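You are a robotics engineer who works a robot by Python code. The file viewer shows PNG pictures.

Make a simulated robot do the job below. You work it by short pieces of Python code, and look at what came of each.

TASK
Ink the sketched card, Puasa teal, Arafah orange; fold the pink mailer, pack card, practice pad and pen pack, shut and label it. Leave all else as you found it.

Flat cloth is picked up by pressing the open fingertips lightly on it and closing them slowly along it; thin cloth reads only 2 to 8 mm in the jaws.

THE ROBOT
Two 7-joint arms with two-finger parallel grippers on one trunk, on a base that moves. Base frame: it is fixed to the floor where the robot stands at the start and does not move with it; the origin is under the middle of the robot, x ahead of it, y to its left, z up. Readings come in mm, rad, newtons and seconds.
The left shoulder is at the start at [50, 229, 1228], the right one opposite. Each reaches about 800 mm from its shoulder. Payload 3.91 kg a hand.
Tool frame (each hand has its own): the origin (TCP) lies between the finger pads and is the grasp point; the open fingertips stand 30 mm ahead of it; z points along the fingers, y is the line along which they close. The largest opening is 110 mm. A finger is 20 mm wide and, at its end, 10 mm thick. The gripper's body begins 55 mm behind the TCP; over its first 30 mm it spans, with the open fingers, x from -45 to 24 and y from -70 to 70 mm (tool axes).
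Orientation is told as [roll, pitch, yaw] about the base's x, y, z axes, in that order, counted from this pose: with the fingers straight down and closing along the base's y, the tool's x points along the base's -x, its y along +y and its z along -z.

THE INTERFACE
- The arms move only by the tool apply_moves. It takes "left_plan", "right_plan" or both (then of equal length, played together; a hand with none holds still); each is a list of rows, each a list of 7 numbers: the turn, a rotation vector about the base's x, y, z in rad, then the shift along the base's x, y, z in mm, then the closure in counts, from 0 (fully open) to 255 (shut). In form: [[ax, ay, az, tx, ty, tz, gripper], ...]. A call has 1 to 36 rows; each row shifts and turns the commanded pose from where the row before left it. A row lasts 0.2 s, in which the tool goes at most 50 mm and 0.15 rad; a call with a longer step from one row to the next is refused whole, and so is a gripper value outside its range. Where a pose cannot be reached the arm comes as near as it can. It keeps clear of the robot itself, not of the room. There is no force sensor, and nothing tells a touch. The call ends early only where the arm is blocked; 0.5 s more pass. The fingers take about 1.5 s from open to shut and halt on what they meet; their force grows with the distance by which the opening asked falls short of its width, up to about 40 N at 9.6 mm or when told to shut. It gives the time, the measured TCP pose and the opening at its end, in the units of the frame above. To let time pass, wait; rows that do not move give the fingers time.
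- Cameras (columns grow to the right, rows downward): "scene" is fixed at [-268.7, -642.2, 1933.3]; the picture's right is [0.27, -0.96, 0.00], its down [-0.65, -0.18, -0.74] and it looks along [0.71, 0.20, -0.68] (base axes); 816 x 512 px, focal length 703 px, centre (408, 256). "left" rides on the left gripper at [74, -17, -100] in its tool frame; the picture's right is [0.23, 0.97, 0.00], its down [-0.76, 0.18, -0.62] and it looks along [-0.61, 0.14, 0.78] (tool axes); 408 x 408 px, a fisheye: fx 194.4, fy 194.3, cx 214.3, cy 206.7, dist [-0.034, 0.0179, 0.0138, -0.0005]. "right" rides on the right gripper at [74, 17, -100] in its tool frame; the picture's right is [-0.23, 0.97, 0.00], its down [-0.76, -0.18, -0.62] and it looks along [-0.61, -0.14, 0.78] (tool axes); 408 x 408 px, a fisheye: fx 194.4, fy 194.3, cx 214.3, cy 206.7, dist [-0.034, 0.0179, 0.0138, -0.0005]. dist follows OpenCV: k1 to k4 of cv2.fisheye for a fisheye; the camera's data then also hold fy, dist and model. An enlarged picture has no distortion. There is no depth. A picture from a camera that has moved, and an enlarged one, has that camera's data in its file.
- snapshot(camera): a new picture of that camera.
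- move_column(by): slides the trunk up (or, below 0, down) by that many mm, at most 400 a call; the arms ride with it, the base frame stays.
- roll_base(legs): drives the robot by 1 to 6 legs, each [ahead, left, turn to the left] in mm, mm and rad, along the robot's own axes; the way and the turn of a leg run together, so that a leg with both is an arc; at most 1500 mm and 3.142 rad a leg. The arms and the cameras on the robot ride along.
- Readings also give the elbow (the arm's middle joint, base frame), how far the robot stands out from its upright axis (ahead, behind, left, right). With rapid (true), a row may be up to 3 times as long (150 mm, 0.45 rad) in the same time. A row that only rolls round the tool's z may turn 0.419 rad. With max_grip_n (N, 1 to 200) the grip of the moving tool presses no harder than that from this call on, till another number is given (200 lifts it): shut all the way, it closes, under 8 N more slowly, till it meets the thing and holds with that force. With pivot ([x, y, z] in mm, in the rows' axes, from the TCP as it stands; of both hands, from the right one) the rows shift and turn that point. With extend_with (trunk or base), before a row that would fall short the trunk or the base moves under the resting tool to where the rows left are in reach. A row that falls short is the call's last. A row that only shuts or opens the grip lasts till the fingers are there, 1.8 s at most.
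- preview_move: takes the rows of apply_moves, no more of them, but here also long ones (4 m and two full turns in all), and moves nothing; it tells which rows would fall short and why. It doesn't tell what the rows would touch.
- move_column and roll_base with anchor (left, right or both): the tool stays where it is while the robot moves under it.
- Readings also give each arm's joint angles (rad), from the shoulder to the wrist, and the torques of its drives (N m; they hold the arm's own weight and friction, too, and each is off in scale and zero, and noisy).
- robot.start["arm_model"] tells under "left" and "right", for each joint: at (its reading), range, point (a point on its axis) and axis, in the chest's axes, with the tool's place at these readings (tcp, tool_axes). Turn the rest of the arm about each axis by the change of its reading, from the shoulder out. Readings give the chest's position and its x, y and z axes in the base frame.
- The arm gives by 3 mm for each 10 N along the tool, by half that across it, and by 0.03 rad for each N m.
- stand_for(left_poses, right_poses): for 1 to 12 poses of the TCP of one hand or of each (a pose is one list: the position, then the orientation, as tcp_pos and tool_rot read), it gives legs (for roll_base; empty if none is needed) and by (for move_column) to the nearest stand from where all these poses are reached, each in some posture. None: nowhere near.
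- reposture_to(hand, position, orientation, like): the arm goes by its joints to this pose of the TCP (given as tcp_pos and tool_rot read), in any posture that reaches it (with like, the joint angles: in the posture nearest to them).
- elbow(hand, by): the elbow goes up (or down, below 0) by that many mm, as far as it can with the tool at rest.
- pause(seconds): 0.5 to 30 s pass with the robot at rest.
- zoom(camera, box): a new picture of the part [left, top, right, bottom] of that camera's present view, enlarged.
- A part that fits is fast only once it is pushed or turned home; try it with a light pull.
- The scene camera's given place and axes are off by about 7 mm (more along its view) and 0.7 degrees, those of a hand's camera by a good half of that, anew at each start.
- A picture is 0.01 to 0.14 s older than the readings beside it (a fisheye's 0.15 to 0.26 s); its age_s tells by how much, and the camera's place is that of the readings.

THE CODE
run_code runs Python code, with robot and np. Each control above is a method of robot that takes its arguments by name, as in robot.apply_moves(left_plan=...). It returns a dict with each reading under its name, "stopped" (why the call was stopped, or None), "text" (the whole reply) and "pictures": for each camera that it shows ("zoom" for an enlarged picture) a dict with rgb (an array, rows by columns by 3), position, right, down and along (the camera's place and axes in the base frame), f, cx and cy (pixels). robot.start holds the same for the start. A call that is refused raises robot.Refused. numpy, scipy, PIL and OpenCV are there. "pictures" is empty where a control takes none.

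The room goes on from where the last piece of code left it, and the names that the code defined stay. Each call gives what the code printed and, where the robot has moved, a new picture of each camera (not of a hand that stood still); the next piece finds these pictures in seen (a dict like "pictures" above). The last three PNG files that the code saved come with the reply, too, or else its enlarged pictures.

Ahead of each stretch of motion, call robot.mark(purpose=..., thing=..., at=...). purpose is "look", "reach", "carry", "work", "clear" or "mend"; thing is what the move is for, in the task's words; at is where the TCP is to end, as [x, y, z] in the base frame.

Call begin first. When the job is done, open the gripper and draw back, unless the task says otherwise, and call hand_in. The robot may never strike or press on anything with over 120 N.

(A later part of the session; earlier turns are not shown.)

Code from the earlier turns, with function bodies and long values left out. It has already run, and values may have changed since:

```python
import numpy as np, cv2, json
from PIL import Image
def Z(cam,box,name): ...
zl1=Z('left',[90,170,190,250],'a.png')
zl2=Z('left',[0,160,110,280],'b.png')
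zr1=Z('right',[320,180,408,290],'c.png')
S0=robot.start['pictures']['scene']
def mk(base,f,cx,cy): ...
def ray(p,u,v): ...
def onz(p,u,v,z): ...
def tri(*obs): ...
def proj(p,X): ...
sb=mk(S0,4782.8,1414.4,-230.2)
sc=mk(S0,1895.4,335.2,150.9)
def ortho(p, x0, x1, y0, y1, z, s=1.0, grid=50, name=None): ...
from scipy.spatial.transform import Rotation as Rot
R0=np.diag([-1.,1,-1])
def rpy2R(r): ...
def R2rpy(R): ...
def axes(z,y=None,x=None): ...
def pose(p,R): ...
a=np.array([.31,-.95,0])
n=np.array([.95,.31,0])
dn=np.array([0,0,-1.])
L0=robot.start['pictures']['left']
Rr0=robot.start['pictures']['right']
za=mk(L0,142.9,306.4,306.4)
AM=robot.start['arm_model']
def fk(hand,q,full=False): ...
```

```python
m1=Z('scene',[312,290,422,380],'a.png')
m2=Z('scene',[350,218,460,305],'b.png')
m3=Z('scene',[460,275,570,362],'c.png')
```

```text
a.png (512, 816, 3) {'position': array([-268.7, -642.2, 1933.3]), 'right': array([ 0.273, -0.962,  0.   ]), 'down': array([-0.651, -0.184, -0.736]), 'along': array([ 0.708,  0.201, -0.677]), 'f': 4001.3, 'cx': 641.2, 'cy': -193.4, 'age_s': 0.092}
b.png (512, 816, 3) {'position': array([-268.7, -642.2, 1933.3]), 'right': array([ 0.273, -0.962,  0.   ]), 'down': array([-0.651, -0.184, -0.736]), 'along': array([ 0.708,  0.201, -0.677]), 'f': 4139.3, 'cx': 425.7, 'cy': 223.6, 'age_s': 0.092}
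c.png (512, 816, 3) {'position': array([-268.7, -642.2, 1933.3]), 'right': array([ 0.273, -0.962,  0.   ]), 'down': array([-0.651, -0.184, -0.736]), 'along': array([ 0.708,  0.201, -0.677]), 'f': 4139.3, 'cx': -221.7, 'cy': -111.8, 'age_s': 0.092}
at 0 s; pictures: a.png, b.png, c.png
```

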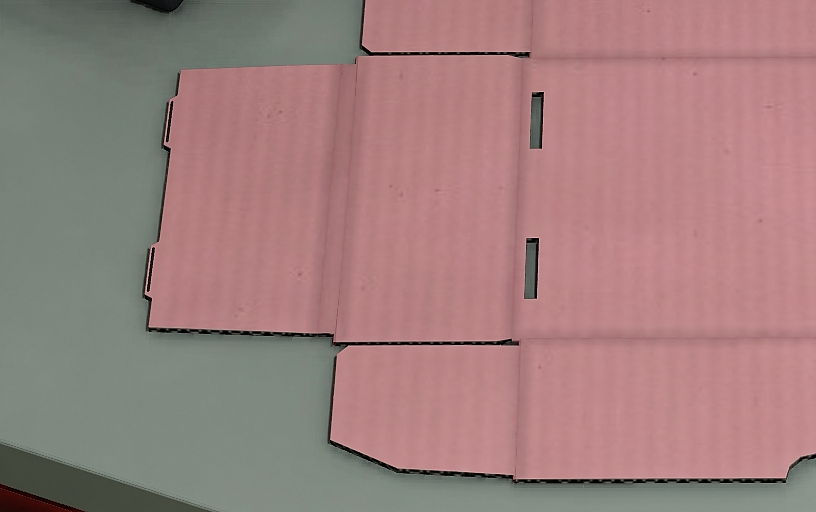

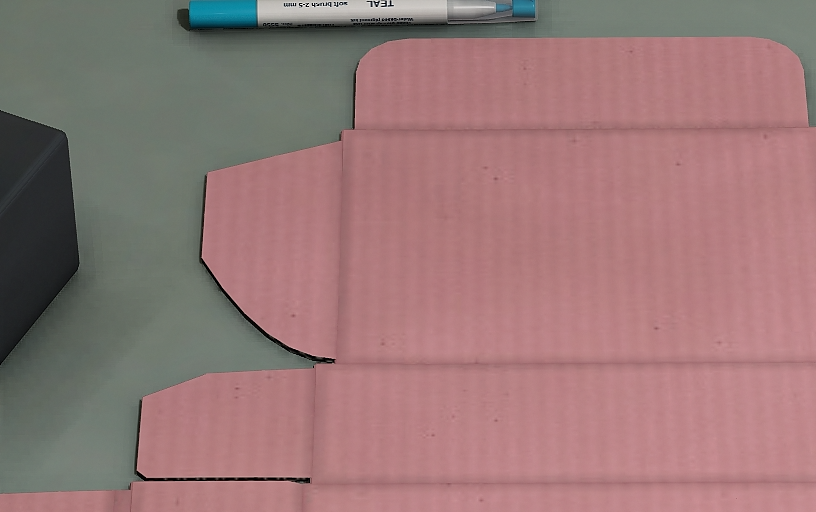

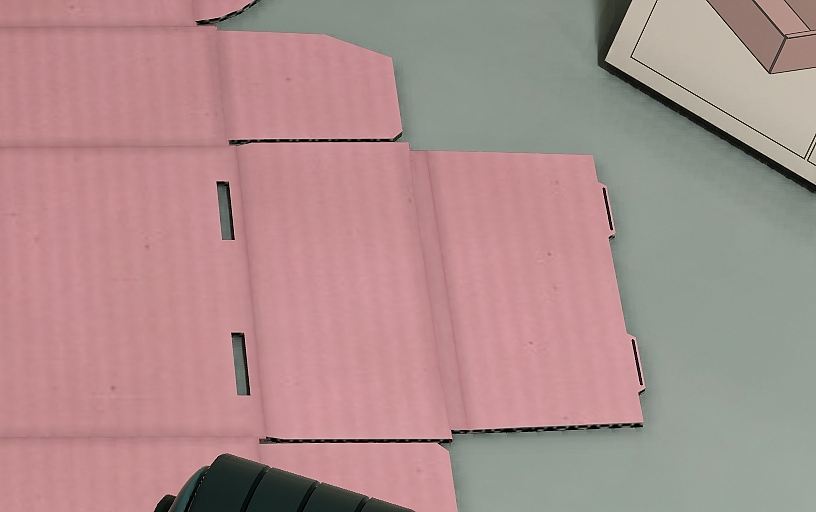

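```python
import pickle
PICS={}
ST={}
CMD={}
def upd(r):
    for k,v in r.items():
        if k not in('pictures','text'): ST[k]=v
    return r
def meas(h): return np.array(ST[h+'_tcp_pos'],float),rpy2R(ST[h+'_tool_rot'])
def sync(h): CMD[h][0],CMD[h][1]=meas(h)
upd(robot.start)
for h in('left','right'): CMD[h]=[*meas(h),0]
def cnt(gap): return float(np.clip(255*(1-gap/110),0,255))
def status():
    s='t=%.1f stop=%s base=%s chest_z=%.0f'%(ST['clock'],ST.get('stopped'),ST['robot x, y, heading'],ST['chest position'][2])
    for h in('left','right'):
        p,R=meas(h)
        s+='\n %s p=%s rpy=%s gap=%.1f  err=%s rerr=%s q=%s elbow=%s'%(h[0],np.round(p,1),ST[h+'_tool_rot'],ST[h+'_finger_gap'],np.round(p-CMD[h][0],1),np.round(Rot.from_matrix(R@CMD[h][1].T).as_rotvec(),3),np.round(ST[h+'_joint angles'],2),np.round(ST[h+'_elbow']))
    print(s)
def snap(cam,name):
    r=robot.snapshot(camera=cam);p=dict(r['pictures'][cam]);p['cam']=cam;p['st']=dict(ST);PICS[name]=p;return p
def ZZ(cam,box,name,fn=None):
    r=robot.zoom(camera=cam,box=[float(b) for b in box]);p=dict(r['pictures']['zoom']);p['cam']=cam;p['st']=dict(ST);PICS[name]=p
    if fn: Image.fromarray(p['rgb']).save(fn)
    return p
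for n,p,c in(('s0',S0,'scene'),('l0',L0,'left'),('r0',Rr0,'right'),('zl1',zl1,'left'),('zl2',zl2,'left'),('zr1',zr1,'right'),('m1',m1,'scene'),('m2',m2,'scene'),('m3',m3,'scene')):
    p=dict(p);p['cam']=c;PICS[n]=p
def leg_to(x,y,th):
    bx,by,bh=ST['robot x, y, heading']
    d=np.array([x-bx,y-by]);c,s=np.cos(bh),np.sin(bh);d=np.array([c*d[0]+s*d[1],-s*d[0]+c*d[1]]);t=th-bh
    if abs(t)>1e-4:
        V=np.array([[np.sin(t)/t,-(1-np.cos(t))/t],[(1-np.cos(t))/t,np.sin(t)/t]]);d=np.linalg.solve(V,d)
    return [float(d[0]),float(d[1]),float(t)]
# keep sharp still pictures of the untouched scene for later measuring
ZZ('scene',[205,295,315,360],'s_card');ZZ('scene',[195,175,365,300],'s_items');ZZ('scene',[265,220,355,300],'s_label')
ZZ('scene',[355,195,440,245],'s_teal');ZZ('scene',[555,360,685,435],'s_orange');ZZ('scene',[300,200,570,390],'s_blank');ZZ('scene',[680,295,770,385],'s_above')
ZZ('scene',[195,175,290,235],'s_pad');ZZ('scene',[195,228,285,288],'s_pack')
leg=leg_to(240,-330,np.radians(75));print(leg)
robot.mark(purpose='reach',thing='teal pen',at=[900,-155,957])
r=upd(robot.roll_base(legs=[leg]));print(r['text'])
for h in('left','right'): sync(h)
Image.fromarray(robot.snapshot(camera='right')['pictures']['right']['rgb']).resize((816,816)).save('a.png')
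```

```text
[-10.124173152863369, -438.85219744756324, 1.3069969389957472]
clock: 8.4
left_tcp_pos: [239.7, 32.6, 1023.4]
left_tool_rot: [0.001, 0.001, 1.3]
left_finger_gap: 109.9
left_joint angles: [2.421, 0.133, -2.52, 2.157, 2.222, -0.625, 1.241]
left_joint torques: [11.53, 1.91, 3.11, -3.19, 0.03, -0.06, -0.07]
left_elbow: [52.7, 5.0, 1449.4]
right_tcp_pos: [893.9, -151.7, 957.4]
right_tool_rot: [0.0, 0.0, 1.298]
right_finger_gap: 110.1
right_joint angles: [0.059, 1.686, -0.45, 1.511, 1.717, -1.192, -0.117]
right_joint torques: [4.9, 9.6, 8.3, -0.44, -0.06, 0.01, 0.02]
right_elbow: [767.7, -401.5, 1255.6]
trunk travel left (down, up): [-448.0, 55.0]
robot x, y, heading: [237.3, -323.9, 1.297]
stands out: [387.0, 295.0, 326.0, 660.0]
chest position: [230.9, -320.7, 1228.4]
chest axes: [[0.2687, 0.9632, 0.0], [-0.9632, 0.2687, 0.0], [0.0, 0.0, 1.0]]
stopped in leg 1: the robot was blocked (the scanner: something stands in the base's way); the commanded pose is now the measured one
at 8 s; pictures: scene, right, left, a.png
```

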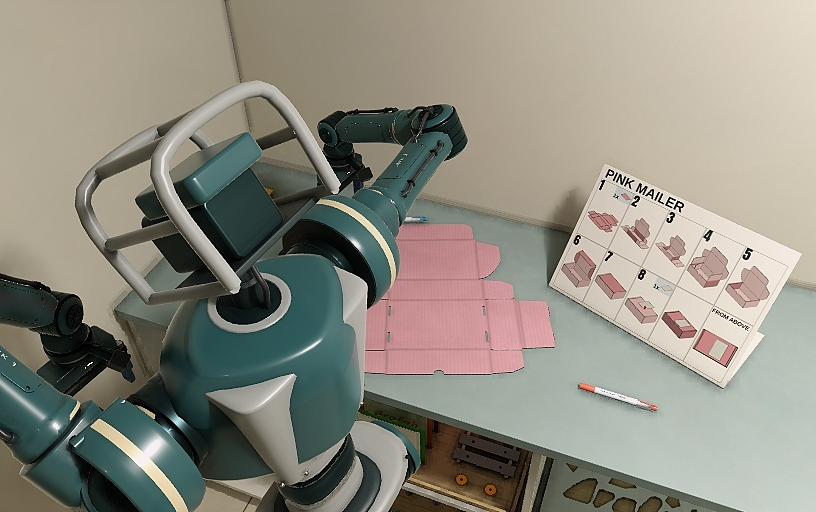

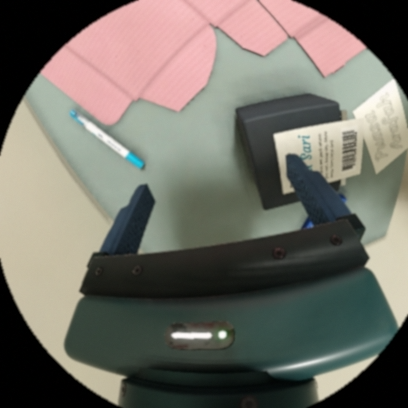

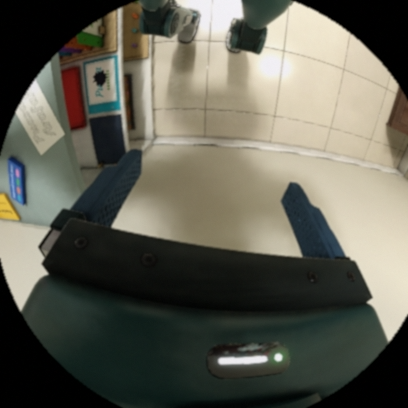

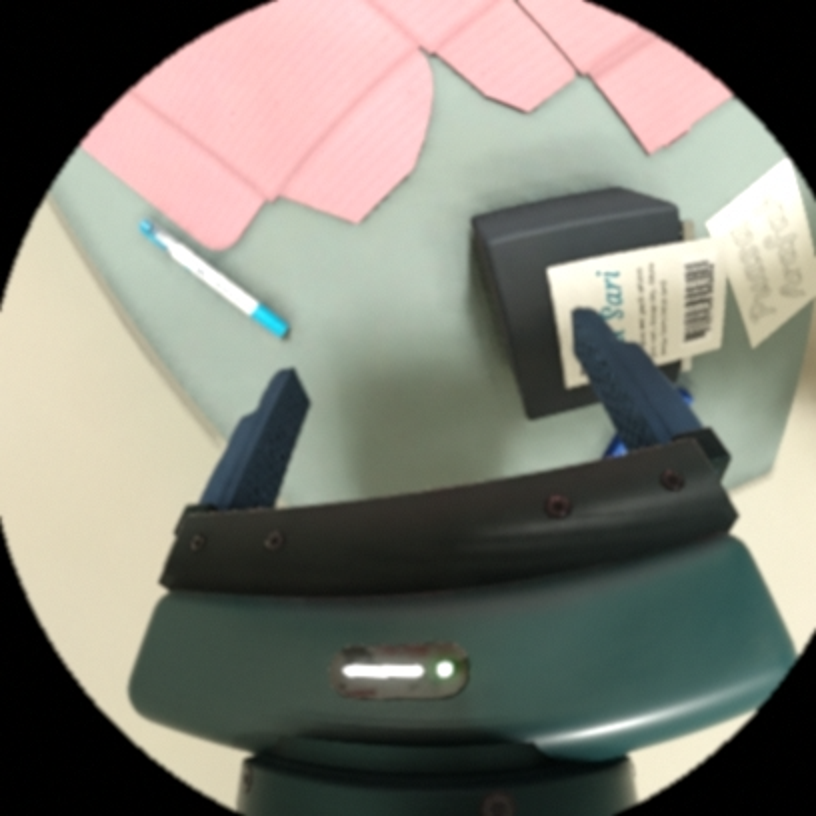

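```python
snap('right','r1');snap('left','l1')
ZZ('right',[60,90,160,190],'r1_pen');ZZ('right',[165,10,265,120],'r1_m1');ZZ('right',[255,0,365,100],'r1_m2');ZZ('right',[260,100,375,215],'r1_label');ZZ('right',[345,70,408,180],'r1_card')
ZZ('left',[5,70,85,165],'l1_card');ZZ('left',[0,145,60,230],'l1_items')
def tile(names,fn,sc=2,cols=2):
    ims=[cv2.resize(PICS[n]['rgb'],None,fx=sc,fy=sc,interpolation=cv2.INTER_CUBIC) for n in names]
    while len(ims)%cols: ims.append(np.zeros_like(ims[0]))
    Image.fromarray(np.vstack([np.hstack(ims[i:i+cols]) for i in range(0,len(ims),cols)])).save(fn)
tile(['r1_pen','r1_m1'],'a.png');tile(['r1_m2','r1_label'],'b.png');tile(['r1_card','l1_card'],'c.png')
```

```text
at 8 s; pictures: a.png, b.png, c.png
```

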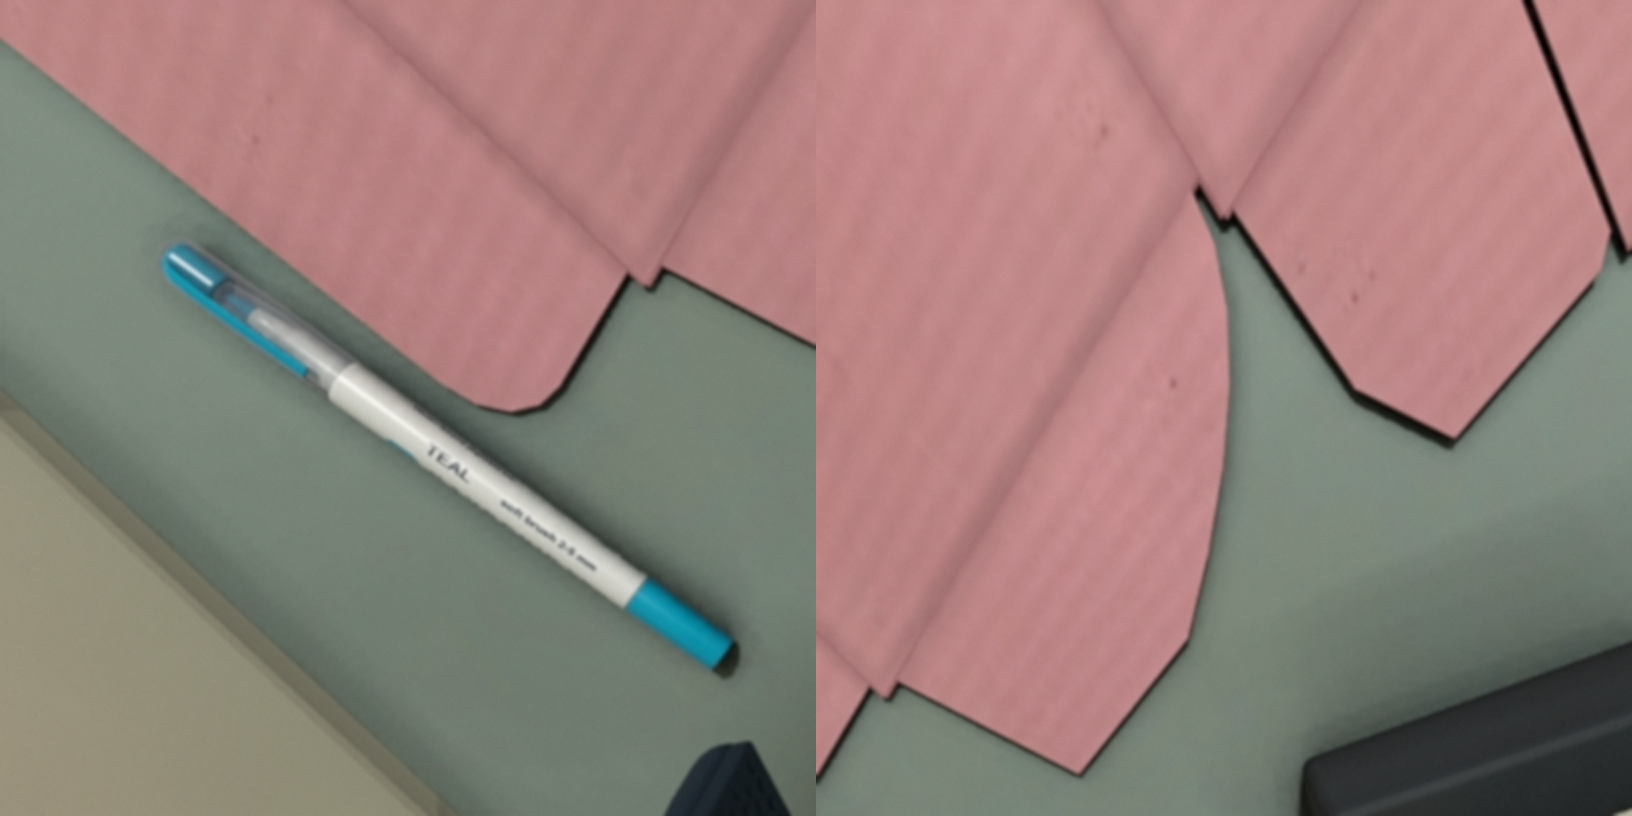

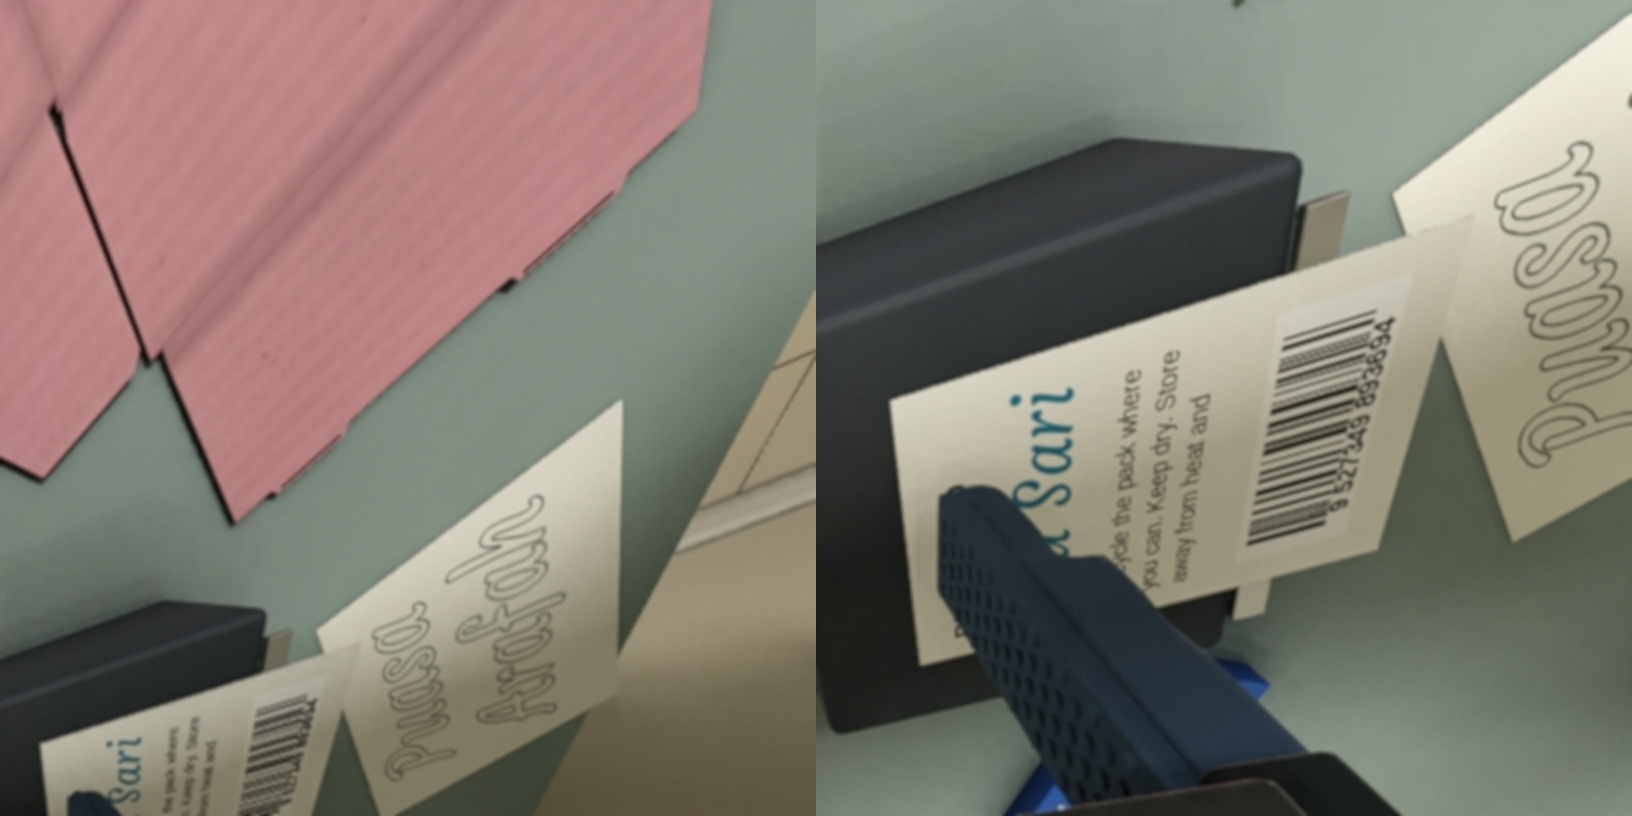

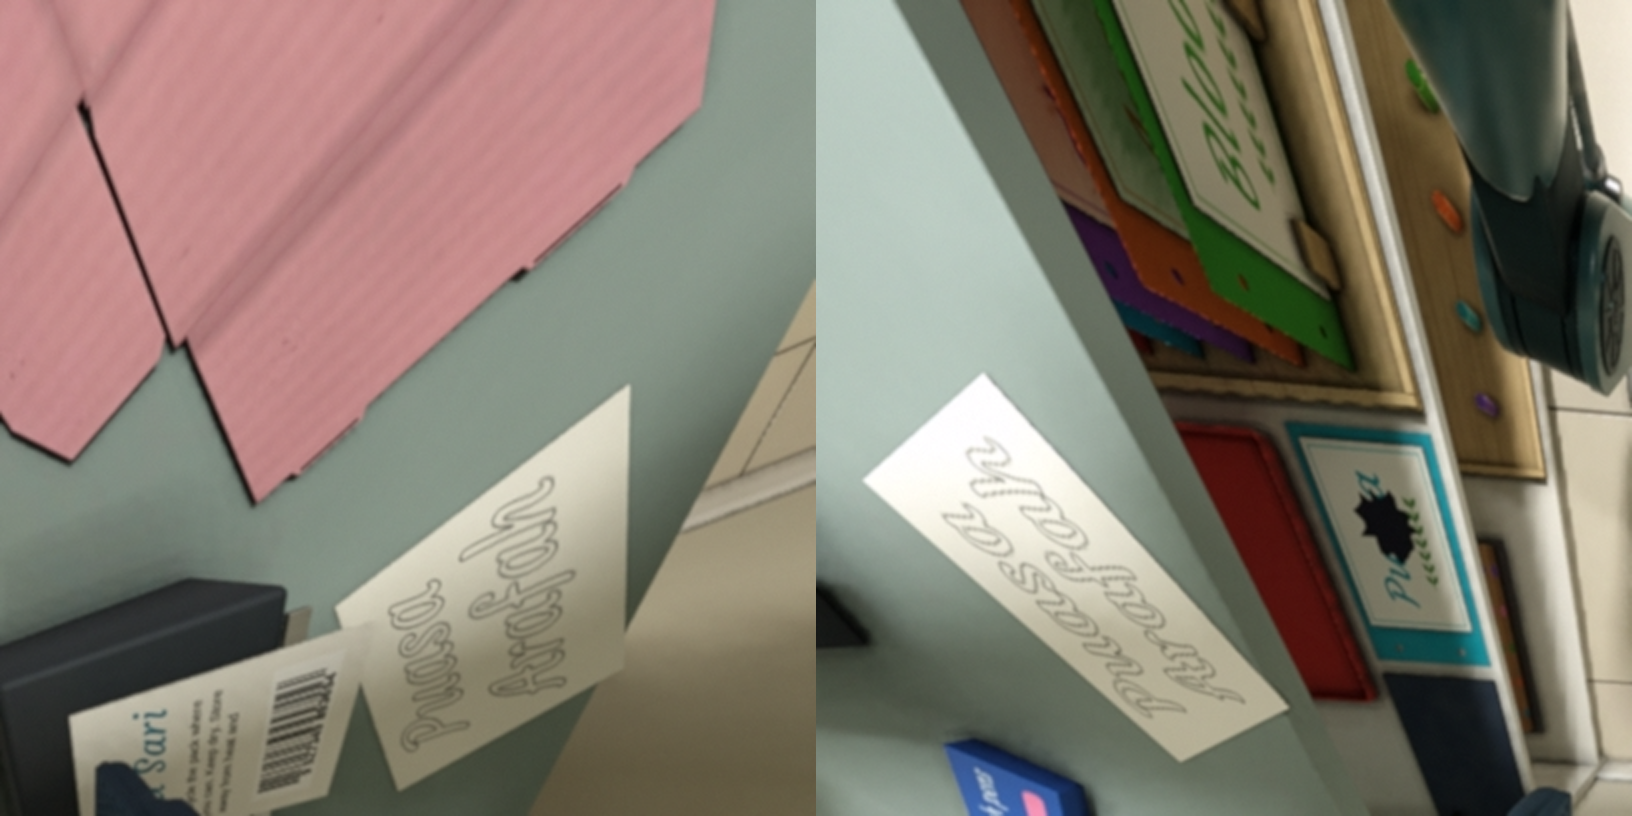

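```python
from scipy.optimize import least_squares
for n,p in(('sb',sb),('sc',sc)):
    p=dict(p);p['cam']='scene';PICS[n]=p
CAL={c:np.zeros(6) for c in('scene','left','right')}
def C(p,cal=None):
    if isinstance(p,str): p=PICS[p]
    c=(cal or CAL)[p['cam']]
    M=np.stack([p['right'],p['down'],p['along']],1)
    U,_,Vt=np.linalg.svd(M);M=U@Vt
    q=dict(p);q['position']=np.array(p['position'])+M@c[3:]
    M=M@Rot.from_rotvec(c[:3]).as_matrix()
    q['right'],q['down'],q['along']=M.T
    return q
OBS=[]
def ob(pic,sc=1,off=(0,0),**kw):
    for k,(u,v) in kw.items(): OBS.append((pic,k,(u-off[0])/sc,(v-off[1])/sc))
ob('sb',cTL=(193,134),cTR=(644,125),cBR=(610,370),cBL=(137,381))
ob('zl1',cBL=(300,187))
ob('zr1',cBR=(340,108),cTR=(309,177),mwLn=(248,130),lBR=(342,265),lTR=(252,318))
ob('r1_card',2,cTR=(336,606),cBR=(630,384),cBL=(624,667),cTL=(399,791))
ob('l1_card',2,(816,0),cBR=(984,373),cTR=(863,480),cBL=(1289,708),cTL=(1181,762))
ob('m1',mwLn=(148,328),mwLf=(180,71))
ob('r1_m2',2,mwLn=(697,110),mwLf=(235,519))
ob('m2',me1=(142,398),me2=(208,374),md1=(207,173),md2=(203,258),ms1=(293,315),ms2=(382,343),ms3=(237,397),ms4=(629,51),mlid=(342,130))
ob('r1_m1',2,(816,0),me1=(1453,438),me2=(1356,388),md1=(1080,772),md2=(1188,640),ms1=(1173,383),ms2=(1104,131),ms3=(1355,297))
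ob('r1_pen',2,ms4=(255,141),mlid=(648,286))
ob('s_label',lTL=(377,95),lTR=(557,155),lBR=(387,356),lBL=(200,291))
ob('r1_label',2,(816,0),lTR=(890,401),lTL=(920,665),lBR=(1475,213),lBL=(1378,548))
PT={};ZT=[805.]
EXTRA=[]
def bundle(verbose=True):
    names=sorted({o[1] for o in OBS});pics=sorted({o[0] for o in OBS})
    for n in names:
        if n not in PT:
            o=[o for o in OBS if o[1]==n][0];PT[n]=onz(C(o[0]),o[2],o[3],ZT[0]+(75 if n[0]=='l' else 0))
    cams=['scene','left','right']
    # one small pose error for each hand pose (reading noise)
    keys=sorted({(PICS[p]['cam'],)+tuple(np.round(PICS[p]['position'],1)) for p in pics if PICS[p]['cam']!='scene'})
    kid={p:keys.index((PICS[p]['cam'],)+tuple(np.round(PICS[p]['position'],1))) for p in pics if PICS[p]['cam']!='scene'}
    x0=np.concatenate([CAL[c] for c in cams]+[ZT]+[PT[n] for n in names]+[np.zeros(6*len(keys))])
    def un(x): return {c:x[6*i:6*i+6] for i,c in enumerate(cams)},x[18],{n:x[19+3*i:22+3*i] for i,n in enumerate(names)},x[19+3*len(names):].reshape(-1,6)
    def res(x,ret=False):
        cal,zt,P,dk=un(x);out=[];lab=[]
        for pn in pics:
            cl=dict(cal)
            if pn in kid: cl[PICS[pn]['cam']]=cal[PICS[pn]['cam']]+dk[kid[pn]]
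            q=C(pn,cl);os=[o for o in OBS if o[0]==pn]
            e=proj(q,[P[o[1]] for o in os])-np.array([o[2:] for o in os])
            out.append(e.ravel()/1.0);lab+=[(pn,o[1],np.round(ee,1)) for o,ee in zip(os,e)]
        if ret: return lab
        out.append(cal['scene']/np.array([.008]*3+[5,5,10]))
        for c in('left','right'): out.append(cal[c]/np.array([.005]*3+[2.5]*3))
        out.append((dk/np.array([.001]*3+[.3]*3)).ravel())
        for n in names:
            if n[0]=='c': out.append([(P[n][2]-zt-.4)/.15])
            if n[0]=='m': out.append([(P[n][2]-zt-3)/1.5])
        for f in EXTRA: out.append(f(cal,zt,P))
        return np.concatenate(out)
    s=least_squares(res,x0,x_scale='jac',loss='soft_l1',f_scale=2)
    cal,zt,P,dk=un(s.x);CAL.update(cal);ZT[0]=zt;PT.update(P)
    cov=np.linalg.pinv(s.jac.T@s.jac);sd=np.sqrt(np.diag(cov))
    print('zt %.2f +- %.2f cost %.1f'%(zt,sd[18],s.cost))
    for i,c in enumerate(cams): print(c,np.round(cal[c][:3],4),np.round(cal[c][3:],1),'sd',np.round(sd[6*i:6*i+3],4),np.round(sd[6*i+3:6*i+6],1))
    if verbose:
        print({n:np.round(P[n],1).tolist() for n in names})
    print([l for l in res(s.x,True) if np.abs(l[2]).max()>1.6])
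np.set_printoptions(precision=4,suppress=True,linewidth=160)
bundle()
print(np.linalg.norm(PT['cTL']-PT['cTR']),np.linalg.norm(PT['cBL']-PT['cBR']),np.linalg.norm(PT['cTL']-PT['cBL']),np.linalg.norm(PT['cTR']-PT['cBR']))
print(np.linalg.norm(PT['lTL']-PT['lTR']),np.linalg.norm(PT['lBL']-PT['lBR']),np.linalg.norm(PT['lTL']-PT['lBL']),np.linalg.norm(PT['lTR']-PT['lBR']))
```

```text
zt 801.58 +- 3.14 cost 210.2
scene [-0.0019 -0.0095  0.009 ] [  5.1  -5.  -16. ] sd [0.0028 0.0031 0.0031] [4.5 4.5 6.7]
left [-0.0014  0.0032 -0.0029] [-3.2 -0.5  8.3] sd [0.004  0.0039 0.0035] [1.6 1.9 3. ]
right [-0.0072 -0.009  -0.0037] [ 2.1 -0.9 -5.4] sd [0.0034 0.0031 0.0031] [2.5 2.  2.8]
{'cBL': [541.5, 12.4, 801.9], 'cBR': [584.1, -128.9, 802.0], 'cTL': [641.5, 43.0, 802.0], 'cTR': [683.8, -98.6, 802.0], 'lBL': [732.1, -47.1, 876.8], 'lBR': [718.7, -122.1, 877.0], 'lTL': [844.1, -67.8, 877.7], 'lTR': [829.9, -142.8, 878.1], 'md1': [918.6, -200.7, 804.5], 'md2': [869.6, -214.5, 804.1], 'me1': [787.3, -216.9, 804.4], 'me2': [806.2, -237.7, 804.8], 'mlid': [959.0, -247.2, 804.7], 'ms1': [846.0, -260.5, 805.6], 'ms2': [839.6, -299.4, 805.9], 'ms3': [800.0, -251.7, 802.0], 'ms4': [1070.9, -341.7, 775.8], 'mwLf': [717.4, -163.0, 804.5], 'mwLn': [591.7, -197.5, 804.1]}
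[('m2', 'ms4', array([-3.1,  1.4])), ('r1_pen', 'ms4', array([-73.9,   0.4]))]
147.78867254346588 147.5404753670161 104.5790319032593 104.18595165793863
76.34592369291764 76.2013656138726 113.91500249782493 113.13840224482202
at 8 s; pictures: none, as the robot has not moved
```

```python
OBS[:]=[o for o in OBS if o[1] not in('ms4',)]
bundle()
print(np.linalg.norm(PT['cTL']-PT['cTR']),np.linalg.norm(PT['cBL']-PT['cBR']),np.linalg.norm(PT['cTL']-PT['cBL']),np.linalg.norm(PT['cTR']-PT['cBR']))
zt=ZT[0]
a=ortho(C('r1_pen'),980,1080,-330,-140,zt+6,5,grid=10)
b=ortho(C('s_teal'),980,1080,-330,-140,zt+6,5,grid=10)
Image.fromarray(np.vstack([a,b])).save('a.png')
```

```text
zt 803.70 +- 2.82 cost 17.1
scene [ 0.0009 -0.0074  0.0076] [  0.4  -1.8 -14.8] sd [0.0026 0.0027 0.0029] [3.9 4.1 6.2]
left [-0.0018  0.0026 -0.0035] [-3.5 -0.1  7.7] sd [0.0039 0.0038 0.0035] [1.6 1.9 2.8]
right [-0.0011 -0.0011 -0.0003] [ 0.6  0.4 -3.6] sd [0.003  0.0026 0.0029] [2.3 1.9 2.4]
{'cBL': [540.6, 12.1, 804.1], 'cBR': [583.3, -128.6, 804.1], 'cTL': [640.6, 42.8, 804.1], 'cTR': [683.1, -98.2, 804.1], 'lBL': [732.1, -46.3, 877.6], 'lBR': [718.7, -121.2, 877.9], 'lTL': [844.3, -67.0, 878.3], 'lTR': [830.2, -141.9, 878.8], 'md1': [917.5, -200.1, 807.1], 'md2': [869.1, -213.7, 806.1], 'me1': [787.2, -216.1, 805.9], 'me2': [806.2, -236.7, 806.3], 'mlid': [957.8, -246.0, 807.0], 'ms1': [845.9, -259.4, 807.1], 'ms2': [839.7, -298.0, 807.3], 'ms3': [800.0, -250.7, 803.5], 'mwLf': [717.1, -162.3, 806.1], 'mwLn': [591.0, -197.1, 806.1]}
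[]
147.25355466968088 146.97558578329705 104.62603520144941 104.27227297041438
at 8 s; pictures: a.png
```

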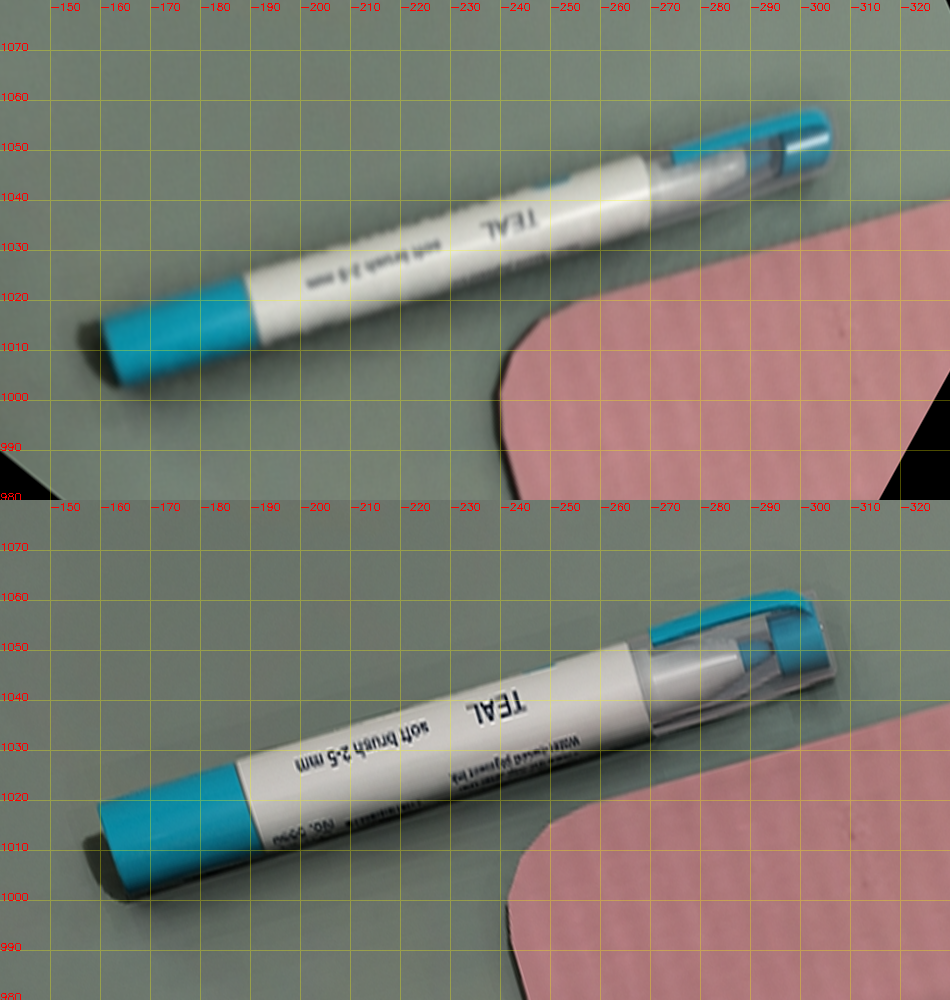

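```python
def rv(Ra,Rb): return Rot.from_matrix(Rb@Ra.T).as_rotvec()
def slerp(Ra,Rb,t): return Rot.from_rotvec(rv(Ra,Rb)*t).as_matrix()@Ra
def W(p=None,R=None,gap=None,v=None,blend=0): return dict(p=p,R=R,gap=gap,v=v,blend=blend)
def dense(h,wps,v=35,w=.12,start=None):
    p,R,g=start or CMD[h];K=[(np.array(p,float),R,g,v,0)]
    for q in wps:
        p=np.array(q['p'],float) if q['p'] is not None else p;R=q['R'] if q['R'] is not None else R
        g=cnt(q['gap']) if q['gap'] is not None else g
        K.append((p,R,g,q['v'] or v,q['blend']))
    D=[(K[0][0],K[0][1],K[1][2],K[1][3])]
    def at(i,t): return K[i-1][0]+(K[i][0]-K[i-1][0])*t,slerp(K[i-1][1],K[i][1],t)
    ln=[0]+[max(np.linalg.norm(K[i][0]-K[i-1][0]),1e-6) for i in range(1,len(K))]
    t0=0
    for i in range(1,len(K)):
        b=K[i][4] if i<len(K)-1 else 0
        t1=1-min(b/ln[i],.5) if b else 1
        for t in np.linspace(t0,t1,21)[1:]: D.append((*at(i,t),K[i][2],K[i][3]))
        t0=0
        if b:
            t0=min(b/ln[i+1],.5);A=at(i,t1);B=at(i+1,t0)
            for t in np.linspace(0,1,13)[1:]:
                D.append(((1-t)**2*A[0]+2*t*(1-t)*K[i][0]+t*t*B[0],slerp(slerp(A[1],K[i][1],t),slerp(K[i][1],B[1],t),t),K[i+(t>.5)][2],K[i][3]*(1-t)+K[i+1][3]*t))
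    s=[0]
    for a,b in zip(D,D[1:]): s.append(s[-1]+max(np.linalg.norm(b[0]-a[0])/b[3],np.linalg.norm(rv(a[1],b[1]))/w,1e-6))
    return D,np.array(s)
def sample(D,s,n):
    wt=np.ones(n)
    if n>=4: wt[0]=wt[-1]=.5
    out=[]
    for u in np.cumsum(wt)/wt.sum()*s[-1]:
        i=min(max(np.searchsorted(s,u),1),len(s)-1);t=np.clip((u-s[i-1])/(s[i]-s[i-1]),0,1)
        out.append((D[i-1][0]+(D[i][0]-D[i-1][0])*t,slerp(D[i-1][1],D[i][1],t),D[i][2]))
    return out
def torows(h,seq,start=None):
    p,R,_=start or CMD[h];rows=[]
    for q,Q,g in seq:
        rows.append([float(x) for x in list(rv(R,Q))+list(q-p)]+[float(g)]);p,R=q,Q
    return rows
LOG=[]
def play(seqs,preview=False,quiet=False,**kw):
    n=len(next(iter(seqs.values())));k=int(np.ceil(n/36));m=int(np.ceil(n/k));r=None
    if preview:
        st=int(np.ceil(n/36));idx=list(range(st-1,n,st));idx[-1]=n-1
        r=robot.preview_move(**{h+'_plan':torows(h,[s[i] for i in idx]) for h,s in seqs.items()});print(n,'rows;',r['text']);return r
    for i in range(0,n,m):
        r=upd(robot.apply_moves(**{h+'_plan':torows(h,s[i:i+m]) for h,s in seqs.items()},**kw))
        for h,s in seqs.items():
            e=s[i:i+m][-1];CMD[h]=[e[0].copy(),e[1].copy(),e[2]]
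        LOG.append((dict(ST),{h:list(CMD[h]) for h in CMD}))
        if r['stopped']:
            print('STOPPED:',r['text'])
            for h in seqs: sync(h)
            break
    if not quiet: status()
    return r
def go(left=None,right=None,v=35,w=.12,hold=0,preview=False,n=None,**kw):
    P={h:dense(h,x if isinstance(x,list) else [x],v,w) for h,x in(('left',left),('right',right)) if x is not None}
    T=max(s[-1] for D,s in P.values());N=n or (int(np.ceil(T-1e-3)) if T<=3 else int(np.ceil(T))+1);N=max(N,1)
    seqs={h:sample(D,s,N) for h,(D,s) in P.items()}
    for h in seqs: seqs[h]+= [seqs[h][-1]]*hold
    return play(seqs,preview,**kw)
def grip(h,gap,**kw): return play({h:[(CMD[h][0],CMD[h][1],cnt(gap))]},**kw)
def column(by,**kw):
    z0=ST['chest position'][2];r=upd(robot.move_column(by=by,**kw));print(r['stopped'])
    for h in CMD: sync(h)
    status()
def chest():
    return np.array(ST['chest position']),np.array(ST['chest axes']).T
def Rz(a): return Rot.from_euler('z',a,degrees=True).as_matrix()
def Rax(ax,a): ax=np.array(ax,float);return Rot.from_rotvec(ax/np.linalg.norm(ax)*np.radians(a)).as_matrix()
UP=np.array([0,0,1.]);DN=-UP
aT=np.array([.288,-.958,0]);aT/=np.linalg.norm(aT);nT=np.cross(UP,aT)
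RT=axes(DN,x=aT)
capT=np.array([1048,-290.5,0.])
robot.mark(purpose='reach',thing='teal pen',at=[1048,-290,833])
go(right=W(capT+UP*990,RT,gap=28),preview=True)
```

```text
7 rows; every row is in reach
at 8 s; pictures: scene
```

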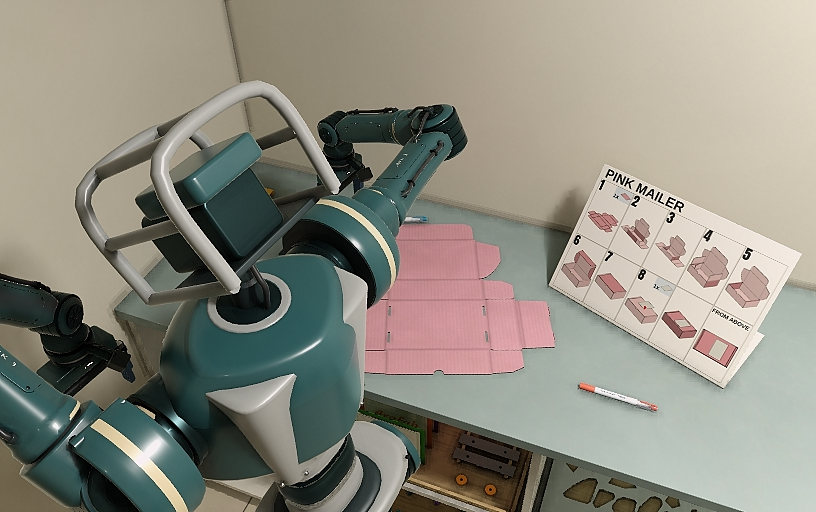

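```python
ZZ('scene',[470,190,590,265],'s_wall','a.png')
ZZ('right',[10,80,130,240],'r1_wall')
tile(['r1_wall'],'b.png',cols=1)
a=ortho(C('r1'),1000,1200,-500,100,802,1.5,grid=20)
b=ortho(C('s0'),1000,1200,-500,100,802,1.5,grid=20)
Image.fromarray(np.vstack([a,b])).save('c.png')
```

```text
at 8 s; pictures: a.png, b.png, c.png
```

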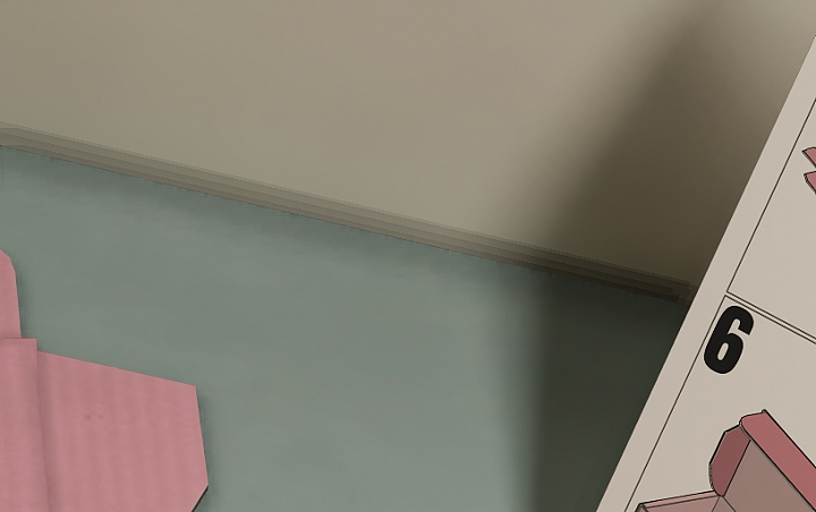

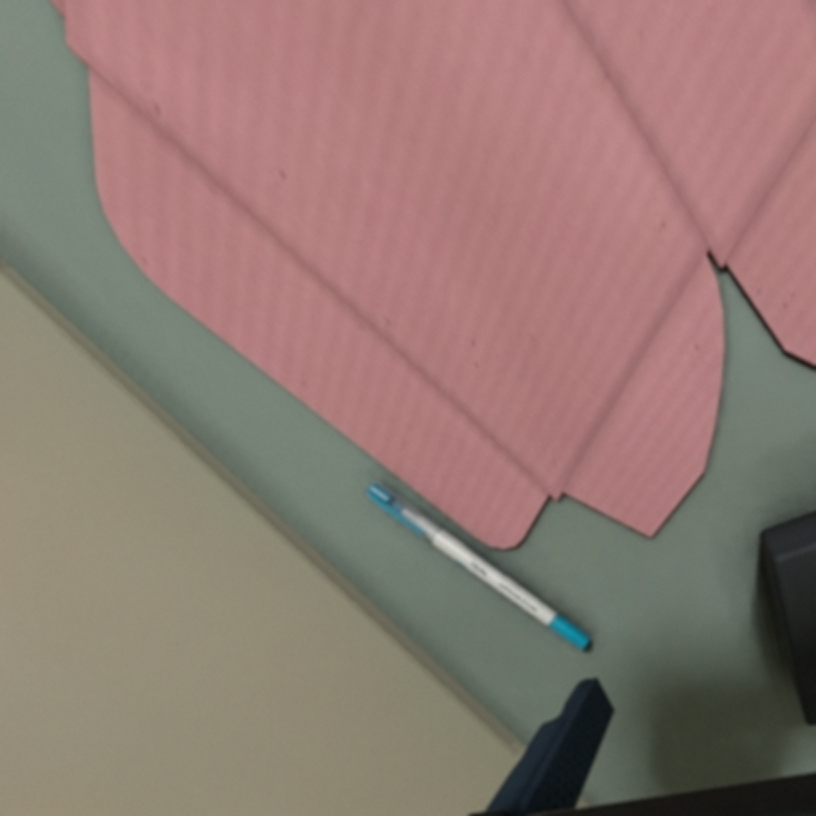

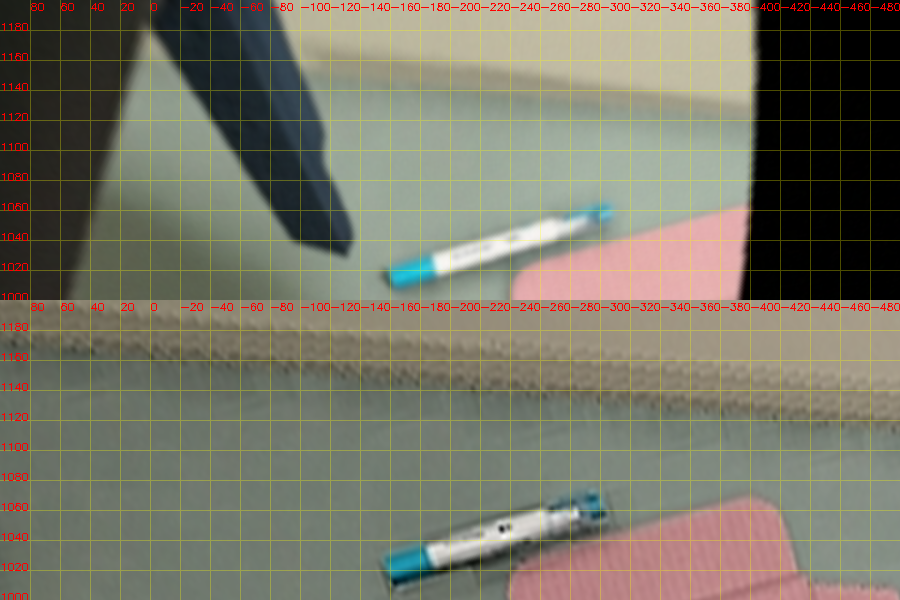

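```python
RT=axes(DN*np.cos(np.radians(6))+nT*np.sin(np.radians(6)),x=aT)
go(right=W(capT-nT*6+UP*990,RT,gap=28))
snap('right','r2');ZZ('right',[150,40,260,150],'r2_pen')
column(-120)
snap('right','r3');ZZ('right',[150,110,260,220],'r3_pen')
tile(['r2_pen','r3_pen'],'a.png')
```

```text
t=10.2 stop=None base=[237.2, -323.9, 1.297] chest_z=1228
 l p=[ 239.7   32.6 1023.4] rpy=[0.001, 0.001, 1.3] gap=109.9  err=[0. 0. 0.] rerr=[0. 0. 0.] q=[ 2.42  0.13 -2.52  2.16  2.22 -0.62  1.24] elbow=[  53.    5. 1449.]
 r p=[1040.3 -291.1  988.9] rpy=[-0.098, 0.0, 1.864] gap=28.5  err=[-2.   1.1 -1.1] rerr=[-0.002  0.006  0.001] q=[ 0.26  1.76 -0.86  0.96  2.06 -1.12 -1.36] elbow=[ 763. -415. 1275.]
None
t=12.2 stop=None base=[237.2, -323.9, 1.297] chest_z=1109
 l p=[238.4  30.7 903.9] rpy=[0.001, 0.001, 1.3] gap=109.9  err=[0. 0. 0.] rerr=[0. 0. 0.] q=[ 2.42  0.13 -2.52  2.16  2.22 -0.62  1.24] elbow=[  55.    4. 1331.]
 r p=[1040.4 -291.   869.8] rpy=[-0.101, -0.001, 1.86] gap=28.5  err=[0. 0. 0.] rerr=[0. 0. 0.] q=[ 0.25  1.76 -0.85  0.96  2.06 -1.12 -1.36] elbow=[ 762. -415. 1155.]
at 12 s; pictures: scene, right, left, a.png
```

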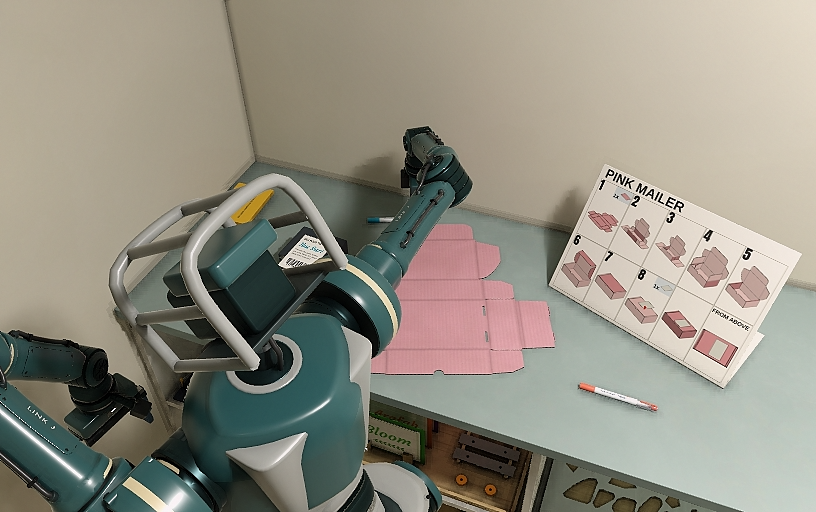

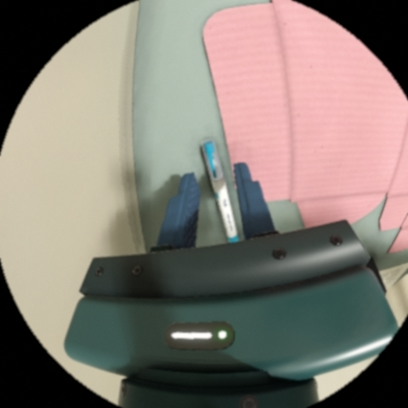

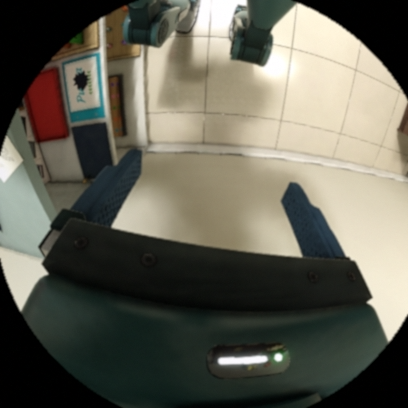

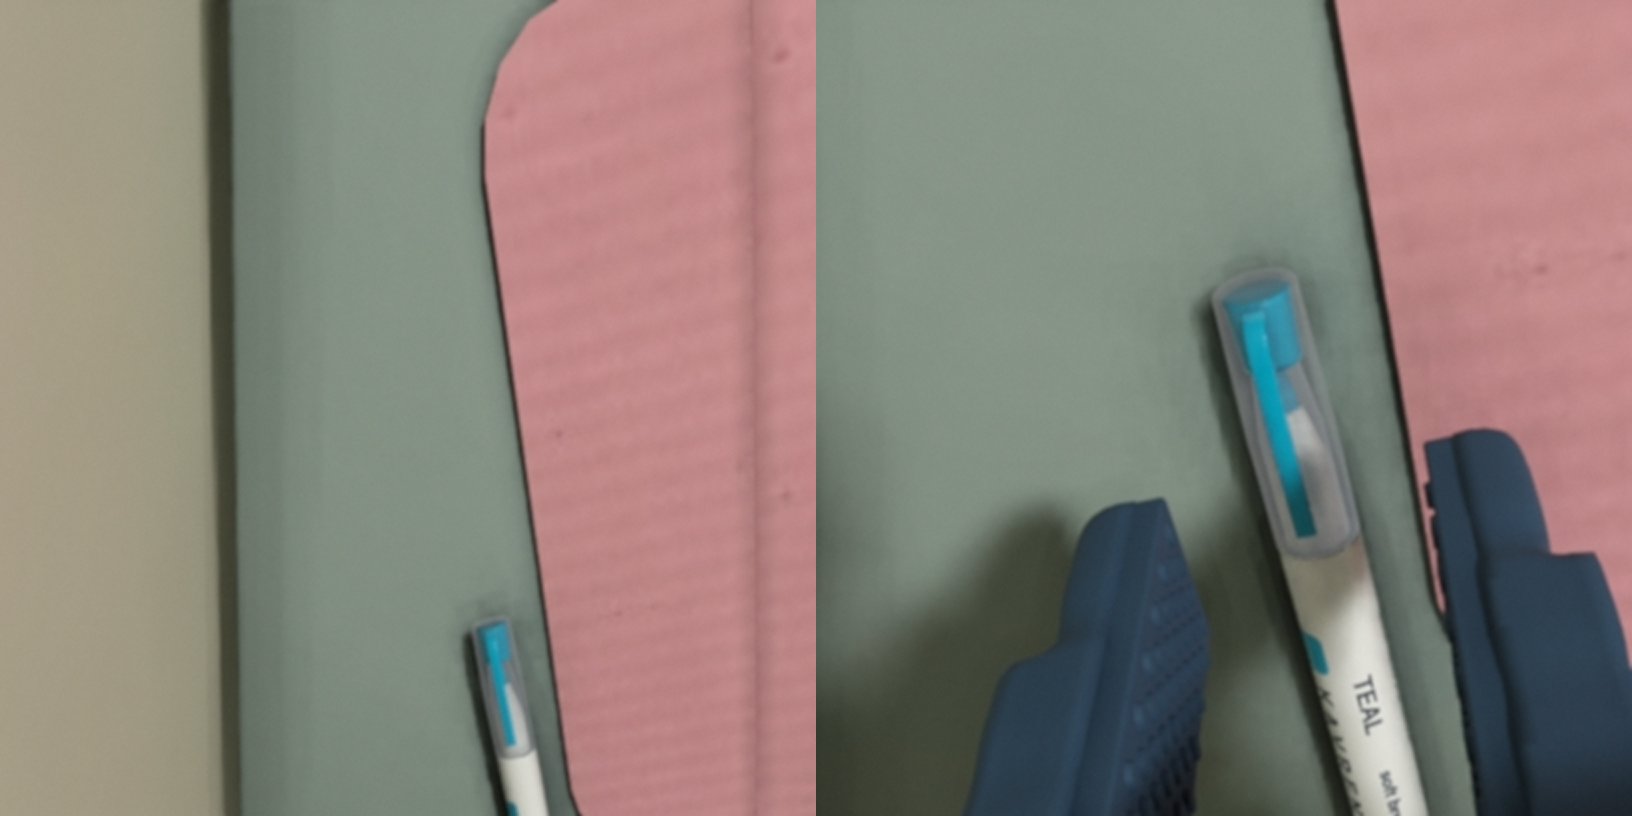

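```python
ZZ('right',[245,150,355,260],'r3_m1');ZZ('right',[190,0,310,120],'r3_m2')
ims=[ortho(C(n),930,1080,-440,-200,ZT[0]+3,3,grid=0) for n in('r1_wall','r2_pen','r3_pen','r3_m1')]
Image.fromarray(np.vstack([np.hstack(ims[:2]),np.hstack(ims[2:])])).save('a.png')
tile(['r3_m1','r3_m2'],'b.png')
```

```text
at 12 s; pictures: a.png, b.png
```

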